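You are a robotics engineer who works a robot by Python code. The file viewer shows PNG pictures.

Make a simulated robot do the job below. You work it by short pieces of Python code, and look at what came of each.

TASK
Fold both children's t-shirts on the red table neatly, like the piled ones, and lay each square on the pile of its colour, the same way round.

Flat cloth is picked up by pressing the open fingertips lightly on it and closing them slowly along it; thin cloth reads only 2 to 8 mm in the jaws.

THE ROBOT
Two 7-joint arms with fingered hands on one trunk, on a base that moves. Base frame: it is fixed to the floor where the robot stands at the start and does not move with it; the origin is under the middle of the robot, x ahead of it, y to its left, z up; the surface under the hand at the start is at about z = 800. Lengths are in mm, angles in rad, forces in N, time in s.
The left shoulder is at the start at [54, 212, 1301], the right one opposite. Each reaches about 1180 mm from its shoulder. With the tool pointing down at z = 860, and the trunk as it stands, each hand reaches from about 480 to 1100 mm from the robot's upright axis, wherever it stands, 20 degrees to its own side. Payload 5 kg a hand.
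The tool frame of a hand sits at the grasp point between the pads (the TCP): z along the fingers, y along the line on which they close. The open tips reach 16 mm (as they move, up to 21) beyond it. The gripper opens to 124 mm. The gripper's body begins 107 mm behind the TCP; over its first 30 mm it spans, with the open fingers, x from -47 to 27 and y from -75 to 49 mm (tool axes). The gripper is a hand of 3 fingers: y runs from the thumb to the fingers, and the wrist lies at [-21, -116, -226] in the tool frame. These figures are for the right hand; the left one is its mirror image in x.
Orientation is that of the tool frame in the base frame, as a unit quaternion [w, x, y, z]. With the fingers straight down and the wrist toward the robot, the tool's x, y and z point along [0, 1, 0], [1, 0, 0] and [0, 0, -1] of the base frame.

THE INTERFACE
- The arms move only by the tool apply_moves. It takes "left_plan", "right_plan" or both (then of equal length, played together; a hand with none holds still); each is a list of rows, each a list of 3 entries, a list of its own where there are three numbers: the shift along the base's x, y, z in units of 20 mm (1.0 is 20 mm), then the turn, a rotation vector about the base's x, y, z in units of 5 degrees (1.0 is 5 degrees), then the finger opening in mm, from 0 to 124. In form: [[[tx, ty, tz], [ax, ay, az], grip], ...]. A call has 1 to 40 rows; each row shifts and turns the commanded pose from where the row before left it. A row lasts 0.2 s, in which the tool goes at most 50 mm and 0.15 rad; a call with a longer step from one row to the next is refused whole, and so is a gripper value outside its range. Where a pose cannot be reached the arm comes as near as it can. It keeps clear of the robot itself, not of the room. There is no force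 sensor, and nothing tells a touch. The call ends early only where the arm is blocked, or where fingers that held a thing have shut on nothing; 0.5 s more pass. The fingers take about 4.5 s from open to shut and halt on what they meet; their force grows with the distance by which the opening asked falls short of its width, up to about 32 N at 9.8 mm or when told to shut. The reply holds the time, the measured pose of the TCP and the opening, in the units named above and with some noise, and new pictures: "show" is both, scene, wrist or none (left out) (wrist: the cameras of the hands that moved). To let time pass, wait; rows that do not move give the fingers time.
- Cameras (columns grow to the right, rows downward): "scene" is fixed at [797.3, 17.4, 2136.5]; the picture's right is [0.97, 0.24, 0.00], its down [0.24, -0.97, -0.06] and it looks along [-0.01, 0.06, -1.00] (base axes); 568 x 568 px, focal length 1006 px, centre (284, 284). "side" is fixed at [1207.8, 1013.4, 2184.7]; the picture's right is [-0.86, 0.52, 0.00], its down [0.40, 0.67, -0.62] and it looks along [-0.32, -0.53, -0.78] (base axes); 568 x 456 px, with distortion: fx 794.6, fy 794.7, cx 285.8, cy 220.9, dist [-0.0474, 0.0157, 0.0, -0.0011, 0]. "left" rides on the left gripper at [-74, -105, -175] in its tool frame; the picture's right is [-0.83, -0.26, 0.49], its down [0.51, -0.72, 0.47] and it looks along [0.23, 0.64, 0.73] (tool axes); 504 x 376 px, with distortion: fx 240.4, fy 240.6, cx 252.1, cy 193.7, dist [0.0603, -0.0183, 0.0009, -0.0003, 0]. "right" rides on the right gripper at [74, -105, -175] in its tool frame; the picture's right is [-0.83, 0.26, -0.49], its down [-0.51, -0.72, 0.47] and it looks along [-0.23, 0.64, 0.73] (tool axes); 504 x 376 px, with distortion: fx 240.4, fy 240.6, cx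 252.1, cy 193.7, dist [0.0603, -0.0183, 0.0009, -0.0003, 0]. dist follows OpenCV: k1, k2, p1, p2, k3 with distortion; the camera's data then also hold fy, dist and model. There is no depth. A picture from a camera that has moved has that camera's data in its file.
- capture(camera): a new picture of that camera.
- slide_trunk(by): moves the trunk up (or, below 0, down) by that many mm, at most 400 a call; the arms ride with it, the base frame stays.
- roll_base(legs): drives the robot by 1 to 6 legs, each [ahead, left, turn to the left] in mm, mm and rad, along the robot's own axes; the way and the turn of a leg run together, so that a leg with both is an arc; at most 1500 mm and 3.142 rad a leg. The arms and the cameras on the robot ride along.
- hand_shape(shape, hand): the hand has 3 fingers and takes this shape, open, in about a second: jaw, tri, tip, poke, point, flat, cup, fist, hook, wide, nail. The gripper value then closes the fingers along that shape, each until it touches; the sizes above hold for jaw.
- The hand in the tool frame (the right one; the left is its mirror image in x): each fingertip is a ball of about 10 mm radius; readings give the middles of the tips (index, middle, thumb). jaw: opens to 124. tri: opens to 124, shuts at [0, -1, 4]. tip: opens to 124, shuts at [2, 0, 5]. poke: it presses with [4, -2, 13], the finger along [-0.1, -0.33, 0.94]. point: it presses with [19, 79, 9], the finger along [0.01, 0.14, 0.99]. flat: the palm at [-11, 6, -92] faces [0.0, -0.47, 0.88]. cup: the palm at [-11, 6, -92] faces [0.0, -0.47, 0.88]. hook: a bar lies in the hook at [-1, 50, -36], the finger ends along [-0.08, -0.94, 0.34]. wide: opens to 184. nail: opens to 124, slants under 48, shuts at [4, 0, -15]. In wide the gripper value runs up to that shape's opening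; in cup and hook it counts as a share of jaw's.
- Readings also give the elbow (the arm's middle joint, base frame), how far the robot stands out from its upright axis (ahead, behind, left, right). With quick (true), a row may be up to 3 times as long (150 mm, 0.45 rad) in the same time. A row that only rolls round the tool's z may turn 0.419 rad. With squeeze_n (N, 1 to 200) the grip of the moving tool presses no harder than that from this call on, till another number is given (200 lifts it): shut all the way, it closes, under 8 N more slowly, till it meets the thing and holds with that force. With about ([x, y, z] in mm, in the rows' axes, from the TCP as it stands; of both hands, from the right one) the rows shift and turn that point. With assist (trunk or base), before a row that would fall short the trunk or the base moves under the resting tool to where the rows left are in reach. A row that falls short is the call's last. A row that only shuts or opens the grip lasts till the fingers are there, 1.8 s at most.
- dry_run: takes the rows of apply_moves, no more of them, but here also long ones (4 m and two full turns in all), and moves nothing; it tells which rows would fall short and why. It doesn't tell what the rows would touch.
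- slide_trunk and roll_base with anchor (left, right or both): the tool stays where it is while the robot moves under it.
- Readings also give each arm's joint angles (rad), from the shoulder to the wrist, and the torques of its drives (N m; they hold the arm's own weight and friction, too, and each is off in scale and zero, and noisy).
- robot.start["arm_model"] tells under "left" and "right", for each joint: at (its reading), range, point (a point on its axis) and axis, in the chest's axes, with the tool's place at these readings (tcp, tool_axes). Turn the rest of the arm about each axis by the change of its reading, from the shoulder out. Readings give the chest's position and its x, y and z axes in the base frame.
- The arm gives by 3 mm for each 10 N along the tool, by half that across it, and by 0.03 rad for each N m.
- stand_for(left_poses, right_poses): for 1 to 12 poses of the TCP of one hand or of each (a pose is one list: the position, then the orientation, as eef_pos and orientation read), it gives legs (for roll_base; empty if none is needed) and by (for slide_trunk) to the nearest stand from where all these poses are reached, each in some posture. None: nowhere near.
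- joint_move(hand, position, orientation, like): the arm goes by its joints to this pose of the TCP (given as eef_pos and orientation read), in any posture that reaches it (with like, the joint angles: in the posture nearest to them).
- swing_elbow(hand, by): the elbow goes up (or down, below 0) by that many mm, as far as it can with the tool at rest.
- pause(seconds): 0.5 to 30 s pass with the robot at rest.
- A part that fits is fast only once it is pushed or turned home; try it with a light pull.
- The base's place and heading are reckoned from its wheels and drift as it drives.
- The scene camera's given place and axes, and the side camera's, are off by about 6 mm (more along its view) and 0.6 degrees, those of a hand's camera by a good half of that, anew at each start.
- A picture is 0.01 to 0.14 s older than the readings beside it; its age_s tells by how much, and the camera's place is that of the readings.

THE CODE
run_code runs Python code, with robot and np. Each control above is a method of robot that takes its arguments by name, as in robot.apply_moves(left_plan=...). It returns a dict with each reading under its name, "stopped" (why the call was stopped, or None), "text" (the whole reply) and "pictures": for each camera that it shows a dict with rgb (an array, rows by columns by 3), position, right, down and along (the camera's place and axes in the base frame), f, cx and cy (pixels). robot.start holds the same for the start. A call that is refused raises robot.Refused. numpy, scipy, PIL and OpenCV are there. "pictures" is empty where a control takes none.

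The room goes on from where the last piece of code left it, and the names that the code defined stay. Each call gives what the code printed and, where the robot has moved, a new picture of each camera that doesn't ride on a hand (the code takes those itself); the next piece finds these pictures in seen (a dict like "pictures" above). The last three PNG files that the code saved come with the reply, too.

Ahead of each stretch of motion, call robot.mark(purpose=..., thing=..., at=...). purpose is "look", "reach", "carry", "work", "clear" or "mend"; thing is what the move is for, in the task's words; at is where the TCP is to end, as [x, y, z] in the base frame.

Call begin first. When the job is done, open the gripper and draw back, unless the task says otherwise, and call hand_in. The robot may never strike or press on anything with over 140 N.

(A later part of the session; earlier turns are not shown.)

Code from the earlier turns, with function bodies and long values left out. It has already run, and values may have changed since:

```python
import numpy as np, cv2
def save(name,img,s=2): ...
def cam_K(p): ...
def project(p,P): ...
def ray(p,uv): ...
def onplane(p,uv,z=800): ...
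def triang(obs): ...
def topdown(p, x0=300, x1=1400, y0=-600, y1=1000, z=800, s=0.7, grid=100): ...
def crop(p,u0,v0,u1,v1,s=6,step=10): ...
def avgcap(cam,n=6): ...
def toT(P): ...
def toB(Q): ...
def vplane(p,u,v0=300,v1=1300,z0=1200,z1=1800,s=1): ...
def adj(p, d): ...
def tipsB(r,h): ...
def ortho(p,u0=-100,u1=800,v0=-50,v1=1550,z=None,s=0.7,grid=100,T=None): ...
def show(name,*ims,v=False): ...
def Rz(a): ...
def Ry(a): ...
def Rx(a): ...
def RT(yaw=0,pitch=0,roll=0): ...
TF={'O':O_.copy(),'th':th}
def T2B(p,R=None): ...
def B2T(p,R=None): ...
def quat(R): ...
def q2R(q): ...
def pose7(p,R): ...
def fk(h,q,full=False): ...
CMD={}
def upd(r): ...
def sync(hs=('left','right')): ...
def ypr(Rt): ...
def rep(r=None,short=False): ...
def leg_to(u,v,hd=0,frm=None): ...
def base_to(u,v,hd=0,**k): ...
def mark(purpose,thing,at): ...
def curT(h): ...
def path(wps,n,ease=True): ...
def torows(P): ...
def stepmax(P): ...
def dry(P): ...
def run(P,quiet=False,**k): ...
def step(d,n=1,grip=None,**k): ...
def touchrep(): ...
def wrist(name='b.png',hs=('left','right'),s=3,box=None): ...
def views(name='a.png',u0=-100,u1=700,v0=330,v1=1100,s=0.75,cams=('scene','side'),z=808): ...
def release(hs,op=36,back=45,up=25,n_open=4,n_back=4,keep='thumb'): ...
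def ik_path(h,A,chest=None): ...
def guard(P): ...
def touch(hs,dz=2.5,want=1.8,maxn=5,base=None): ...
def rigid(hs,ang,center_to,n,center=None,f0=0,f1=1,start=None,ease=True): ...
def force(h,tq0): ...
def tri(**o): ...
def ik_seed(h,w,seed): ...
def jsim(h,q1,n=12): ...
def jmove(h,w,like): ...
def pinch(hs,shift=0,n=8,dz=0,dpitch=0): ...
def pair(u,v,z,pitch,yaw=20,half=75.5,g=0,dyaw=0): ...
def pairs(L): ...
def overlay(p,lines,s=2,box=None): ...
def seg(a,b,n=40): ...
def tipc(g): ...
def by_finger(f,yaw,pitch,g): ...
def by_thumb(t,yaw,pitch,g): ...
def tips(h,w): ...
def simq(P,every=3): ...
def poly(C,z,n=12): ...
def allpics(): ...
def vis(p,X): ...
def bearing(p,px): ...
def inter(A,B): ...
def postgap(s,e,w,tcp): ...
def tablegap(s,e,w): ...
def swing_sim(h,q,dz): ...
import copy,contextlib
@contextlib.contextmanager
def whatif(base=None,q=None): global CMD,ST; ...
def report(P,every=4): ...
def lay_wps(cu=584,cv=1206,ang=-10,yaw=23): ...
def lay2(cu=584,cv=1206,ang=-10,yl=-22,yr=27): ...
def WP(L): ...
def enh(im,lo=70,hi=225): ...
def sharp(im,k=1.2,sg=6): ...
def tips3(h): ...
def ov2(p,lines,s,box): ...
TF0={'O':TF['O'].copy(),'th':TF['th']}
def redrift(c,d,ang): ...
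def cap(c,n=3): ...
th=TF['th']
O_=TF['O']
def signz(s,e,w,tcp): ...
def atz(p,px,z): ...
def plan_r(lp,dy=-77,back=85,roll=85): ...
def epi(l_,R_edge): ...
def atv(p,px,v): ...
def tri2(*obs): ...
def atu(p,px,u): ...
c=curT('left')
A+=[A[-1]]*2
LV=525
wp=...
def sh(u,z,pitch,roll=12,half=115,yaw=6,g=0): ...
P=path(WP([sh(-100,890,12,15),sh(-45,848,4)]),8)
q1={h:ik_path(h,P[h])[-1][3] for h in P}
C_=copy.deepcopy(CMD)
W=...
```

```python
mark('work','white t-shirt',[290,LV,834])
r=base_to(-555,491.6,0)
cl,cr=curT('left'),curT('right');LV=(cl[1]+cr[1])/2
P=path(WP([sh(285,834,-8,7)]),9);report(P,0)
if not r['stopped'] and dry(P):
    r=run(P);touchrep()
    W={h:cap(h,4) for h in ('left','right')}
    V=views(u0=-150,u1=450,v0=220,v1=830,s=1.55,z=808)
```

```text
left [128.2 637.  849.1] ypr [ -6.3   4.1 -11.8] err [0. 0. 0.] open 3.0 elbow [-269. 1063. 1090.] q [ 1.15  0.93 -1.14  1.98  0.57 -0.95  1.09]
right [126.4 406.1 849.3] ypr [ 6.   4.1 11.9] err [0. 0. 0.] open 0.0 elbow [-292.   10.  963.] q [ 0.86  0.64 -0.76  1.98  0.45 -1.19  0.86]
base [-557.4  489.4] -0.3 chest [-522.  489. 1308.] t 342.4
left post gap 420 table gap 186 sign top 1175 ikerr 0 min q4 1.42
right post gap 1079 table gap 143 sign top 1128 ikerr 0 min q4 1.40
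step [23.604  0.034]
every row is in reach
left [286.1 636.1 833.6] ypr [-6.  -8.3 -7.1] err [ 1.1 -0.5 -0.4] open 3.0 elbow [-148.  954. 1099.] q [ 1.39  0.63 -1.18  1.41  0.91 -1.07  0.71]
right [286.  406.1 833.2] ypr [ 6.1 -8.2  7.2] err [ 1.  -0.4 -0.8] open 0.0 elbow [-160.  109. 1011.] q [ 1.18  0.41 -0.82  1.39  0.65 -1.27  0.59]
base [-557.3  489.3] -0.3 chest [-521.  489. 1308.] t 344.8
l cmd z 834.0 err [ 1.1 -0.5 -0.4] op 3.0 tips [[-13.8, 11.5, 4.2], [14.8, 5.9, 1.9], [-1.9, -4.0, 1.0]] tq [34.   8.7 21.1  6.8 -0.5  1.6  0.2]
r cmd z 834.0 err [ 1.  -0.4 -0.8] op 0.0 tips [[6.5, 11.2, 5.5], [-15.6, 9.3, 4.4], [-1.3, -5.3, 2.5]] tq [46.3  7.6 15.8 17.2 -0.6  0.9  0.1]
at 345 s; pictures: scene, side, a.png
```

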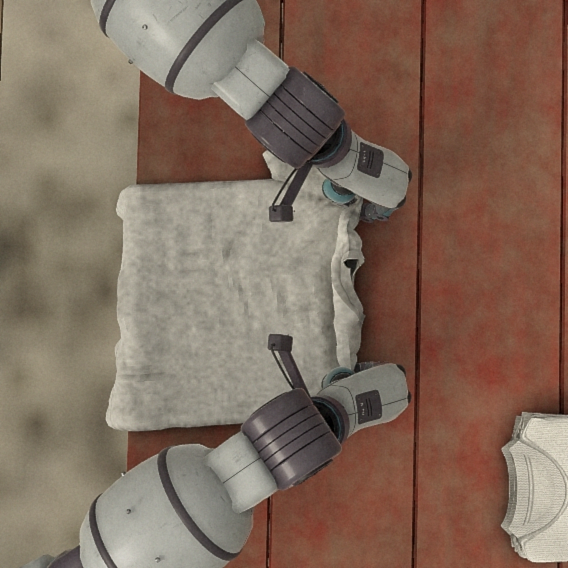

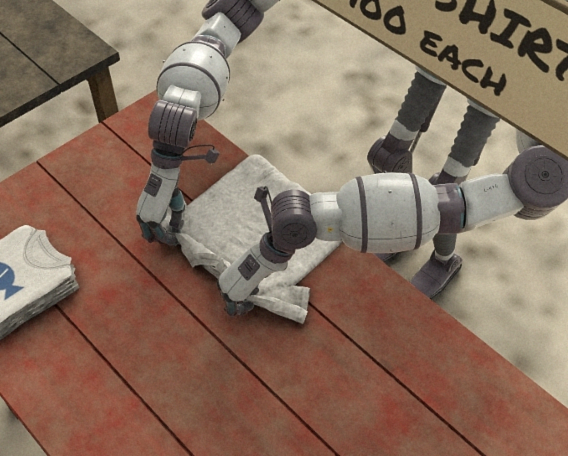

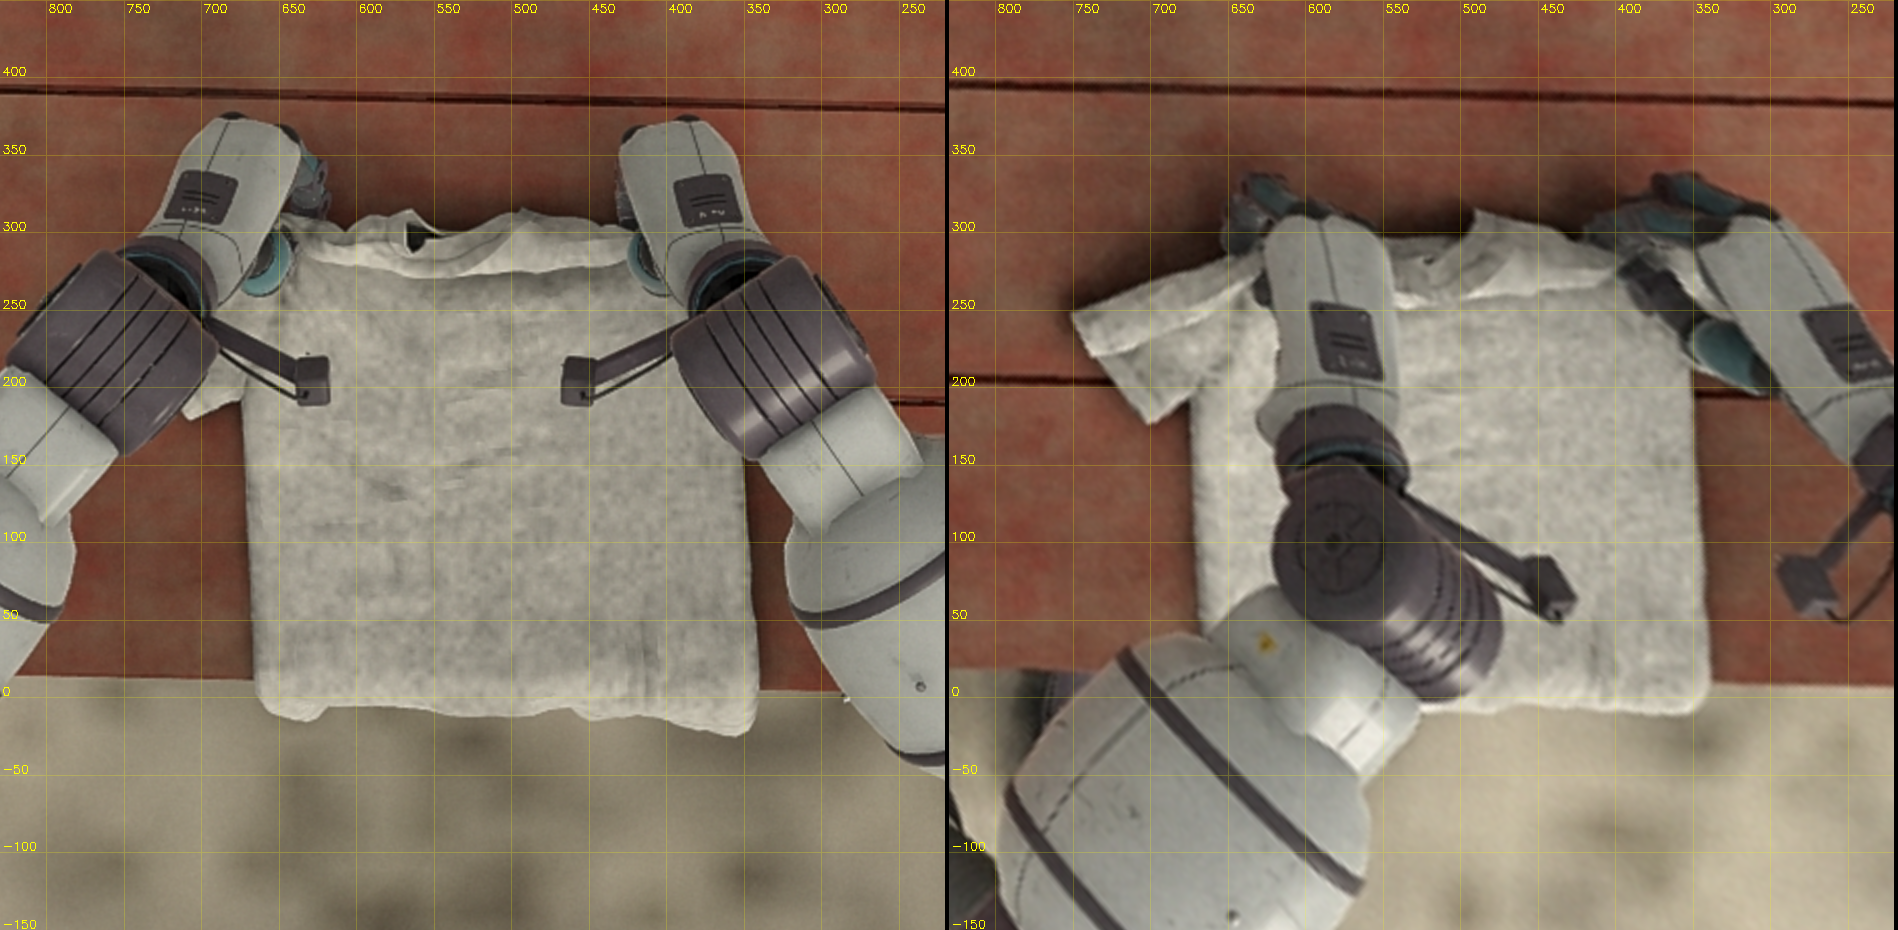

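```python
print(TF,TF0,O_,th)
print(np.round(B2T(onplane(V['scene'],[(141,20),(127,500),(282,20),(268,550)],802)),1))
```

```text
{'O': array([ 682.61352253, -476.4210002 ,    0.        ]), 'th': np.float64(0.2045467074800567)} {'O': array([ 695.5, -475. ,    0. ]), 'th': 0.222} [ 682.61352253 -476.4210002     0.        ] 0.2045467074800567
[[-1.400e+00  8.903e+02  8.020e+02]
 [-1.000e-01  2.492e+02  8.020e+02]
 [ 1.889e+02  8.943e+02  8.020e+02]
 [ 1.865e+02  1.888e+02  8.020e+02]]
at 345 s; pictures: none, as the robot has not moved
```

```python
toB=lambda p:T2B(p)
P=path(WP([sh(333,830,-14,6)]),5);report(P,0)
if dry(P):
    mark('work','white t-shirt',[345,LV,826])
    r=run(P);touchrep()
    W={h:cap(h,4) for h in ('left','right')}
    V=views(u0=-150,u1=450,v0=220,v1=830,s=1.55,z=808)
    show('b.png',crop(W['left'],0,100,504,376,s=1.9,step=0),crop(W['right'],0,100,504,376,s=1.9,step=0))
```

```text
left post gap 496 table gap 193 sign top 1188 ikerr 0 min q4 1.14
right post gap 1116 table gap 147 sign top -1 ikerr 0 min q4 1.12
step [12.844  0.028]
every row is in reach
left [333.3 636.  830.1] ypr [ -5.8 -14.   -6.2] err [ 0.3 -0.6  0.1] open 3.0 elbow [-107.  899. 1113.] q [ 1.46  0.5  -1.19  1.14  1.03 -1.12  0.55]
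right [333.1 406.9 830.1] ypr [  6.1 -13.9   6.2] err [0.1 0.4 0.1] open 0.0 elbow [-116.  158. 1043.] q [ 1.3   0.3  -0.82  1.12  0.71 -1.29  0.47]
base [-557.3  489.3] -0.3 chest [-521.  489. 1308.] t 347.2
l cmd z 830.0 err [ 0.3 -0.6  0.1] op 3.0 tips [[-13.8, 11.5, 4.2], [14.8, 5.9, 1.9], [-1.9, -4.0, 1.0]] tq [37.3  5.8 18.5  6.7 -0.2  1.3  0.1]
r cmd z 830.0 err [0.1 0.4 0.1] op 0.0 tips [[6.5, 11.2, 5.5], [-15.6, 9.3, 4.4], [-1.3, -5.3, 2.5]] tq [50.6  5.  12.6 17.3 -0.3  0.7  0.2]
at 347 s; pictures: scene, side, a.png, b.png
```

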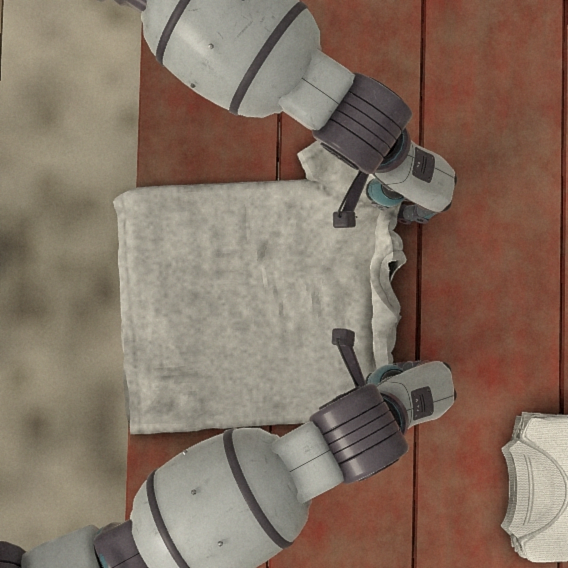

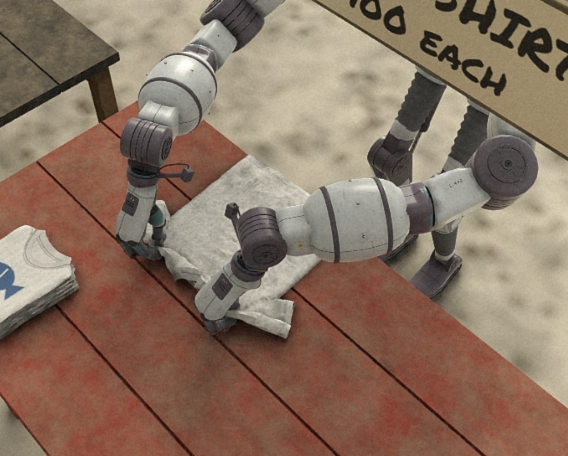

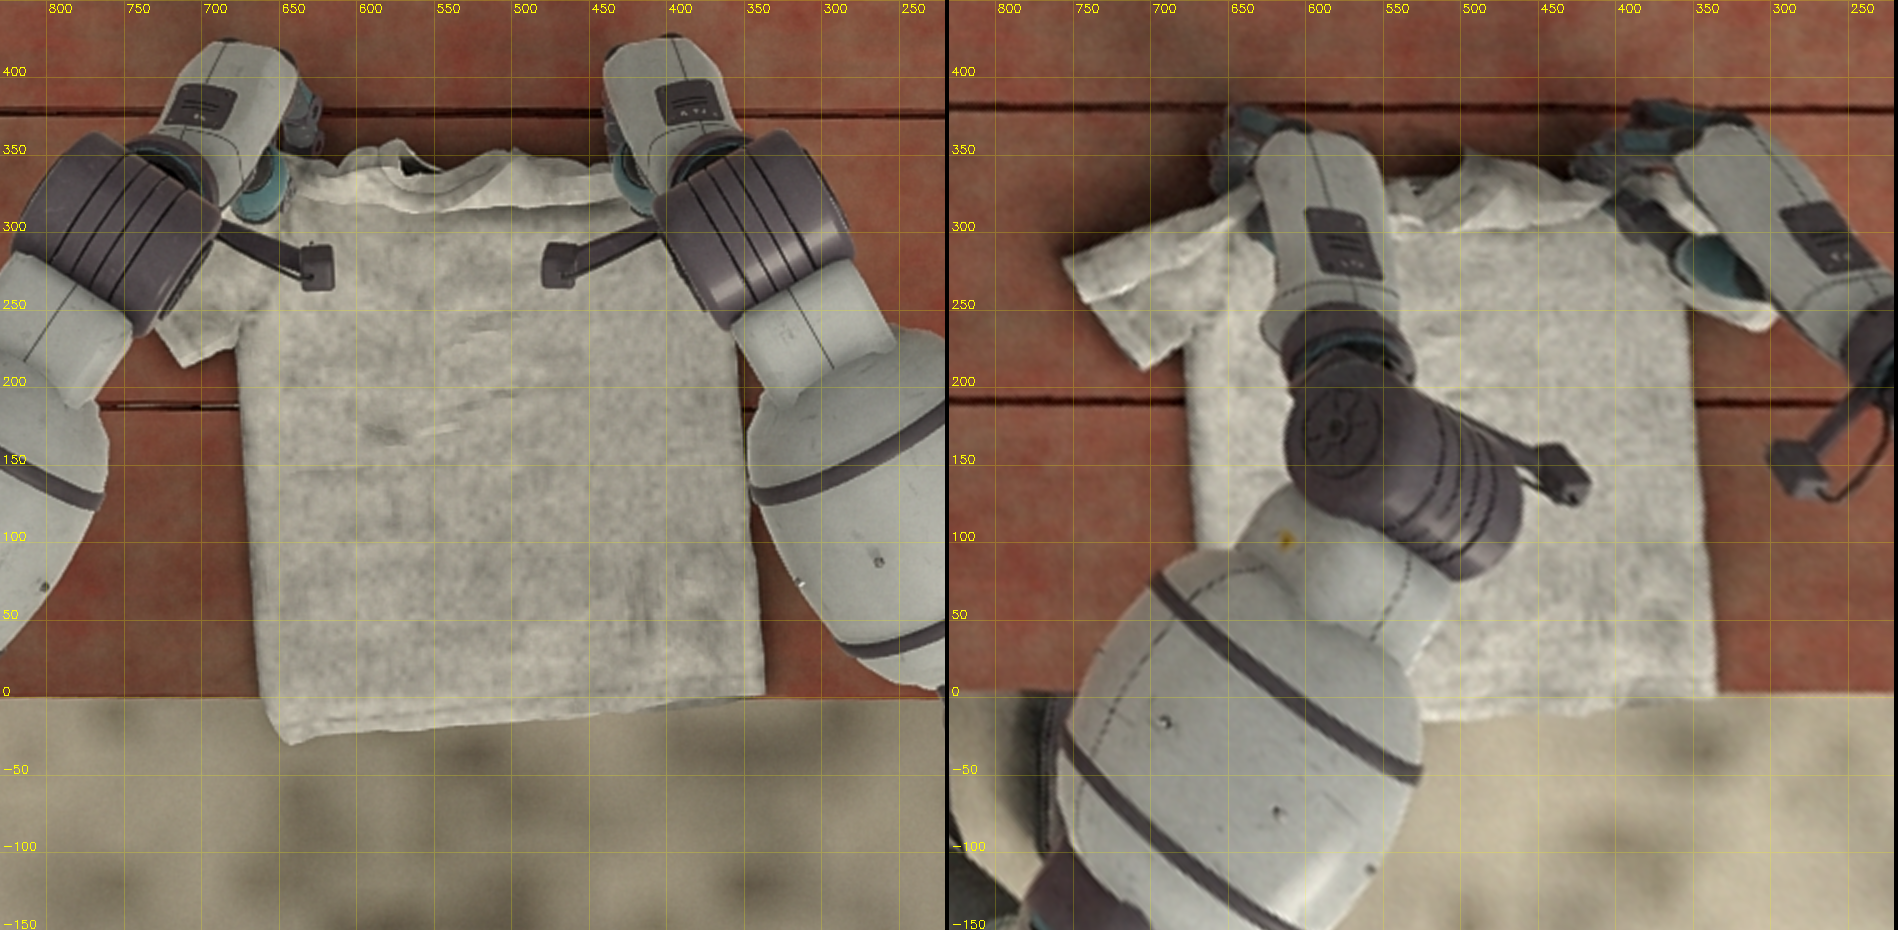

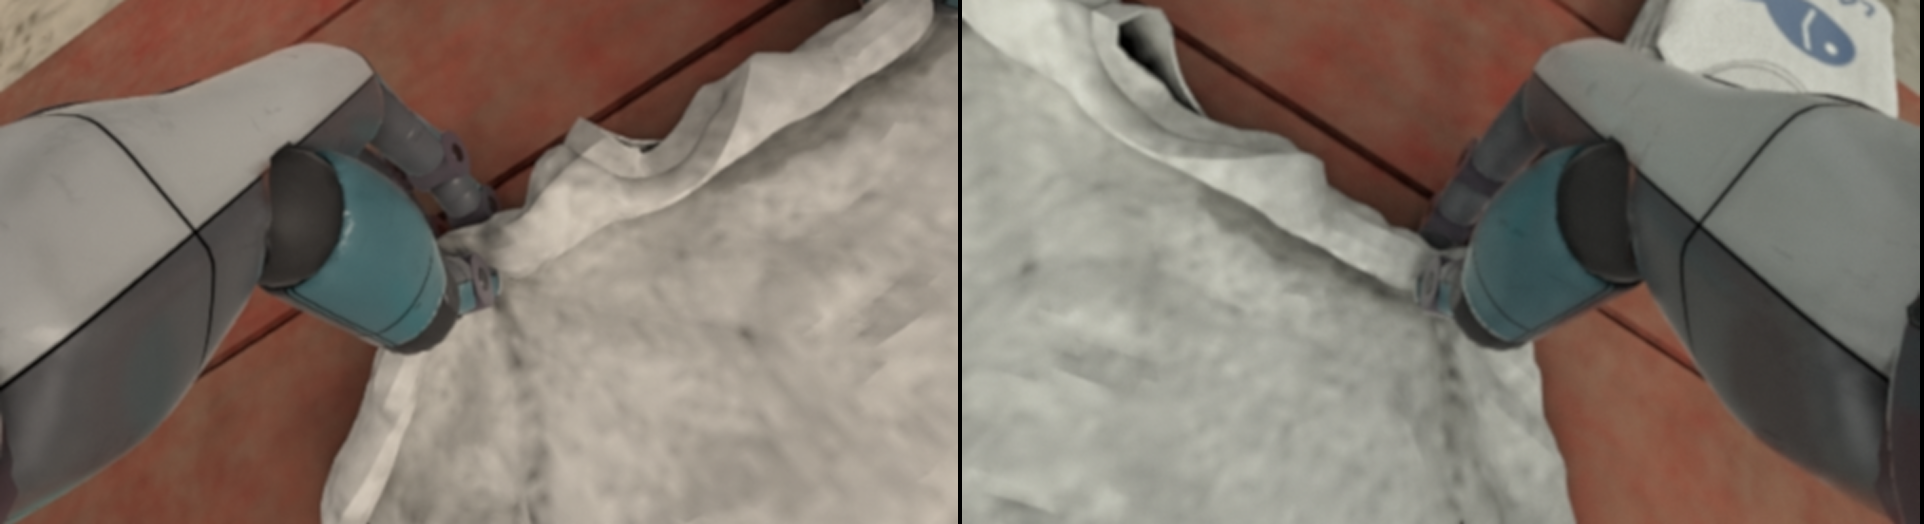

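```python
P={}
for h,s,i in (('left',1,0),('right',-1,1)):
    z0=824 if h=='left' else 826
    A=[np.array(sh(333,828,-19,4,half=115)[i]),np.array(sh(333,z0,-24,2,half=115)[i])]
    c=A[-1]
    for g in (8,15,22,28,34,40):
        e=c.copy();e[6]=g+4;e[0]+=g/2*0.91;e[2]+=g/2*0.41;A.append(e)
    c=A[-1]
    for dz,du,dv,dp in ((10,0,0,1),(28,-4,4,5),(52,-14,14,11),(78,-30,32,17),(98,-48,52,22),(110,-60,66,25)):
        e=c.copy();e[2]+=dz;e[0]+=du;e[1]+=s*dv;e[4]+=dp;A.append(e)
    P[h]=np.array(A)
report(P,0)
if dry(P):
    mark('clear','white t-shirt',[290,LV,942])
    r=run(P)
    W={h:cap(h,4) for h in ('left','right')}
    V=views(u0=-150,u1=450,v0=220,v1=830,s=1.55,z=808)
    show('b.png',crop(W['left'],0,0,504,376,s=1.9,step=0),crop(W['right'],0,0,504,376,s=1.9,step=0))
```

```text
left post gap 436 table gap 205 sign top 1237 ikerr 0 min q4 0.84
right post gap 1130 table gap 177 sign top -1 ikerr 0 min q4 0.80
step [35.44   0.105]
every row is in reach
left [292.2 702.2 941.8] ypr [-5.9  1.1 -1.8] err [ 1.  -0.3 -0.4] open 41.8 elbow [-173. 1017. 1152.] q [ 1.47  0.79 -1.18  1.61  0.85 -1.08  0.74]
right [291.6 341.1 943.6] ypr [5.9 1.2 2. ] err [ 0.4  0.6 -0.6] open 43.4 elbow [-169.   47. 1045.] q [ 1.23  0.55 -0.78  1.6   0.61 -1.32  0.6 ]
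base [-557.3  489.3] -0.3 chest [-521.  489. 1308.] t 350.5
at 351 s; pictures: scene, side, a.png, b.png
```

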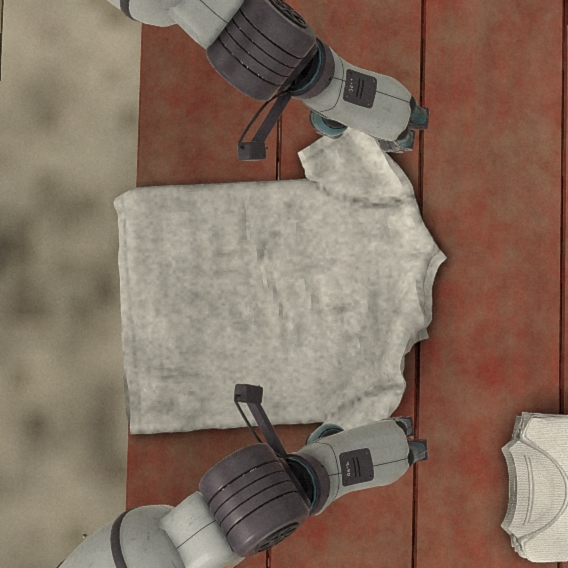

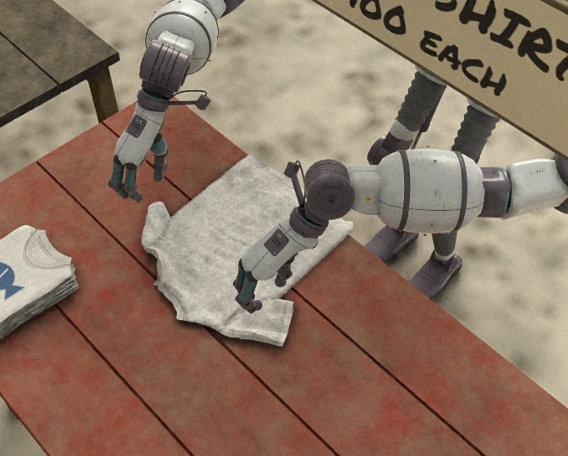

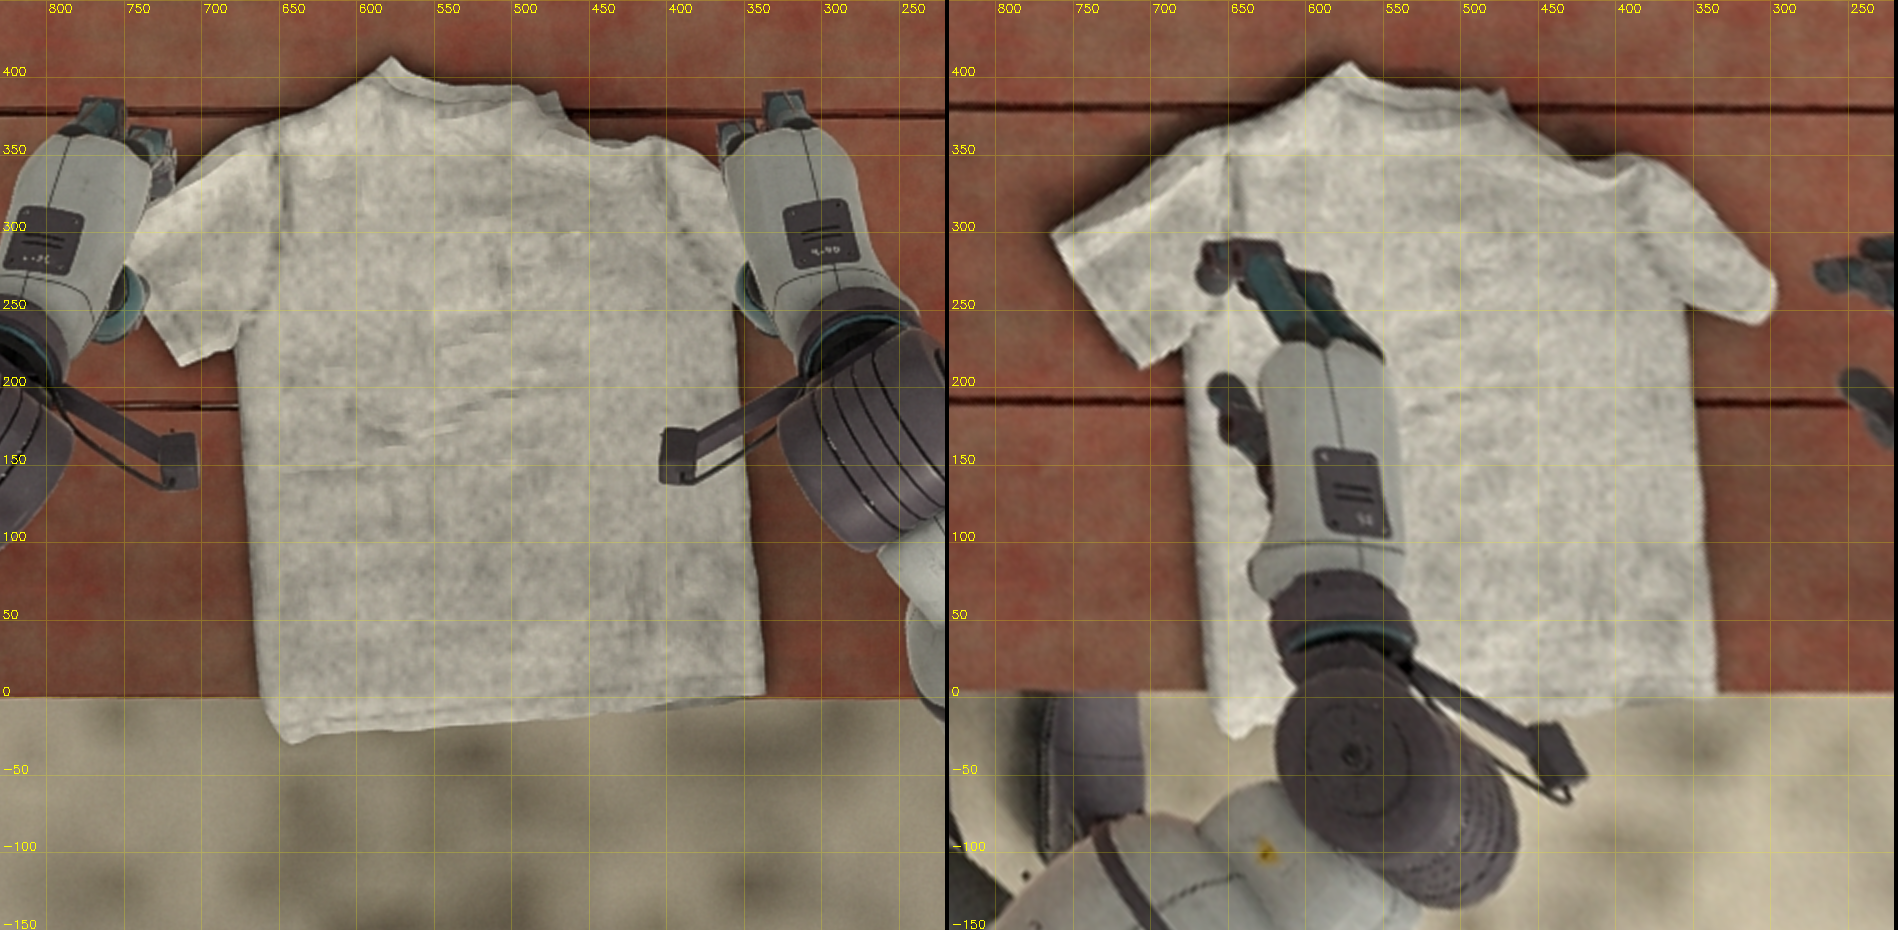

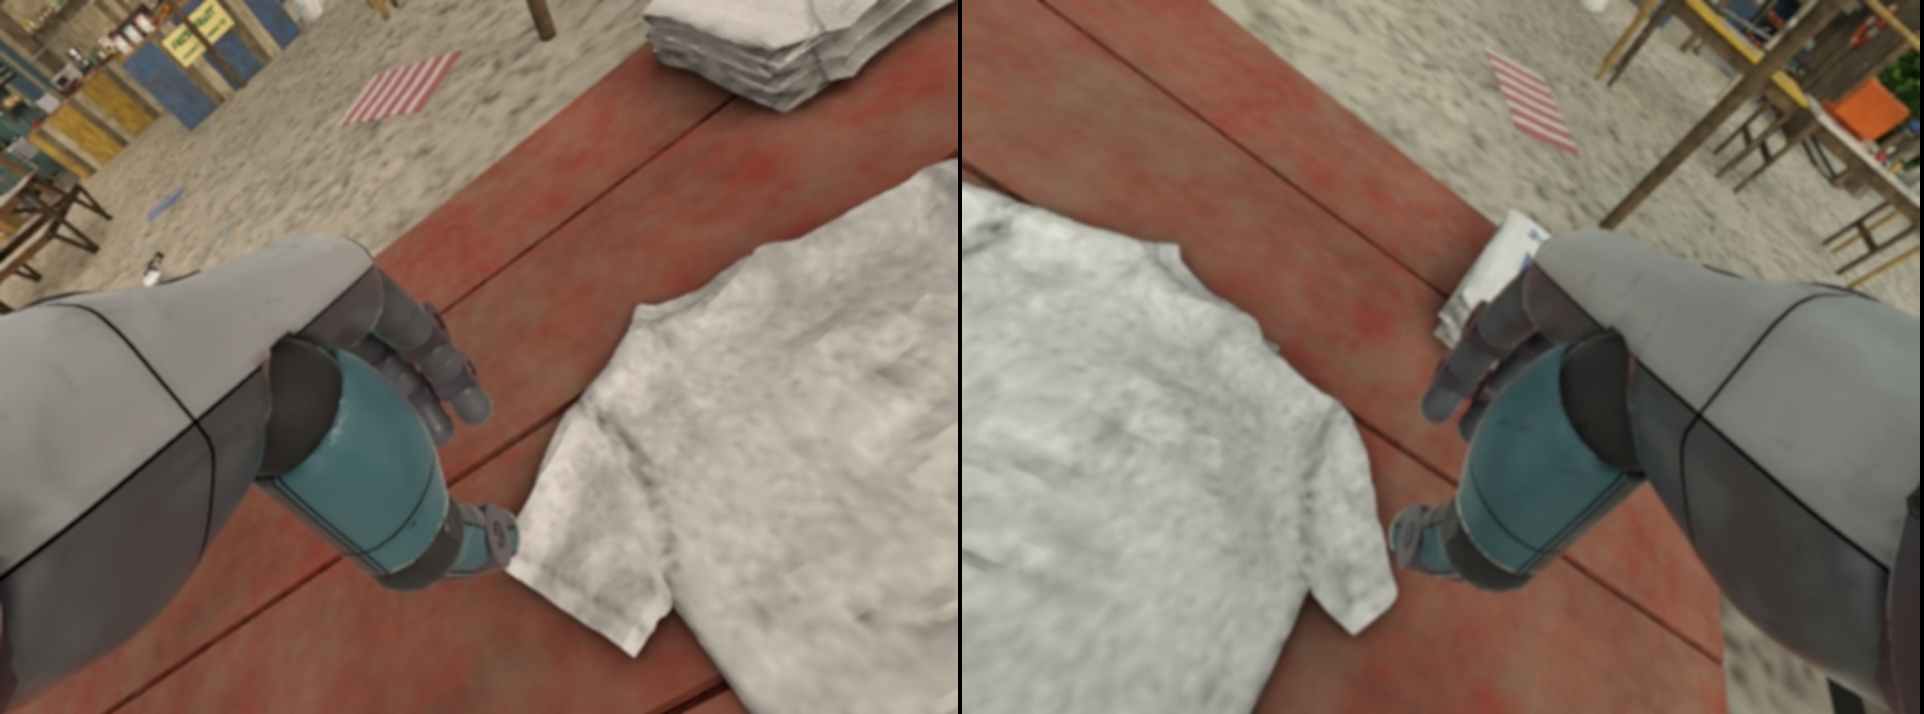

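```python
show('a.png',sharp(enh(crop(W['left'],250,190,380,360,s=5),60,220),1.0,10),sharp(enh(crop(V['side'],200,270,320,365,s=8.95),60,220),1.0,10))
print('top corner',tri(left=(267,299),side=(283,346)),'low corner',tri(left=(334,345),side=(292,301)),tri(left=(334,345),scene=(298,151)))
print('armpit',tri(left=(354,318),scene=(312,180)),'shoulder',tri(left=(306,212),side=(222,331)))
```

```text
top corner (array([294.1, 758. , 792.8]), array([3., 3.])) low corner (array([213.8, 702.1, 808.1]), array([1.7, 1.7])) (array([213.3, 704.1, 829.2]), array([6.9, 6.9]))
armpit (array([231.1, 673.4, 800.1]), array([5.4, 5.4])) shoulder (array([364.1, 650.8, 806.9]), array([6.2, 6.2]))
at 351 s; pictures: a.png
```

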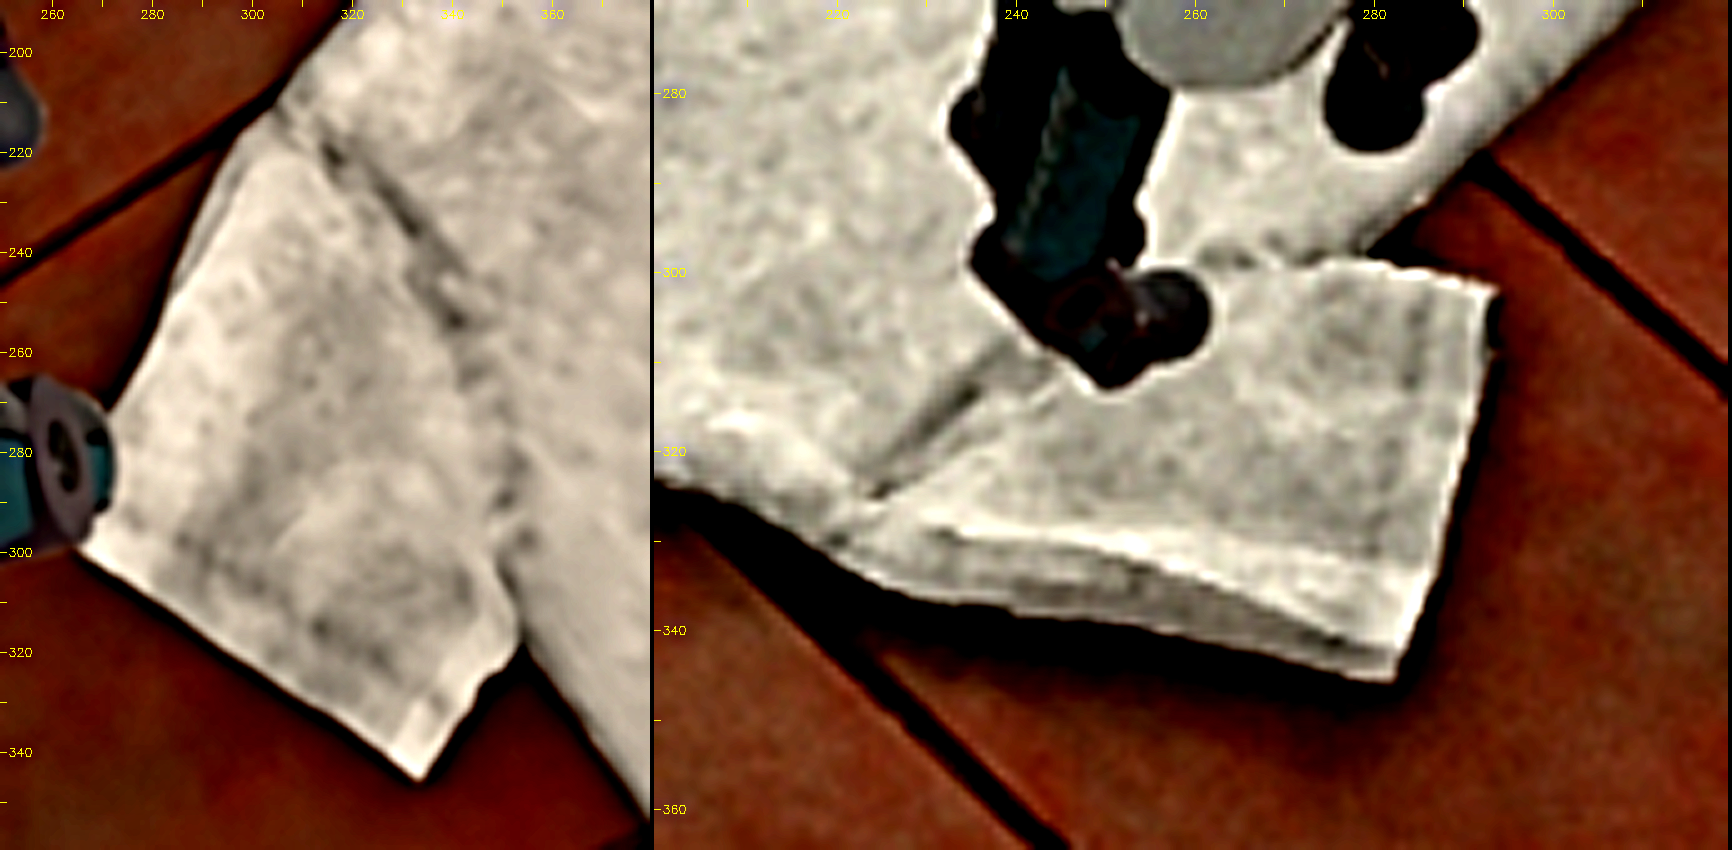

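```python
import inspect
rep()
V=views('a.png',-100,550,230,850,s=1.5)
W=wrist('b.png',box=(0,0,504,376),s=1.9)
show('c.png',crop(V['scene'],0,0,568,568,s=1.6,step=0),crop(V['side'],0,0,568,456,s=1.8,step=0))
```

```text
left [292.2 702.2 941.8] ypr [-5.9  1.1 -1.8] err [ 1.  -0.3 -0.4] open 41.8 elbow [-173. 1017. 1152.] q [ 1.47  0.79 -1.18  1.61  0.85 -1.08  0.74]
right [291.6 341.1 943.6] ypr [5.9 1.2 2. ] err [ 0.4  0.6 -0.6] open 43.4 elbow [-169.   47. 1045.] q [ 1.23  0.55 -0.78  1.6   0.61 -1.32  0.6 ]
base [-557.3  489.3] -0.3 chest [-521.  489. 1308.] t 350.5
at 351 s; pictures: a.png, b.png, c.png
```

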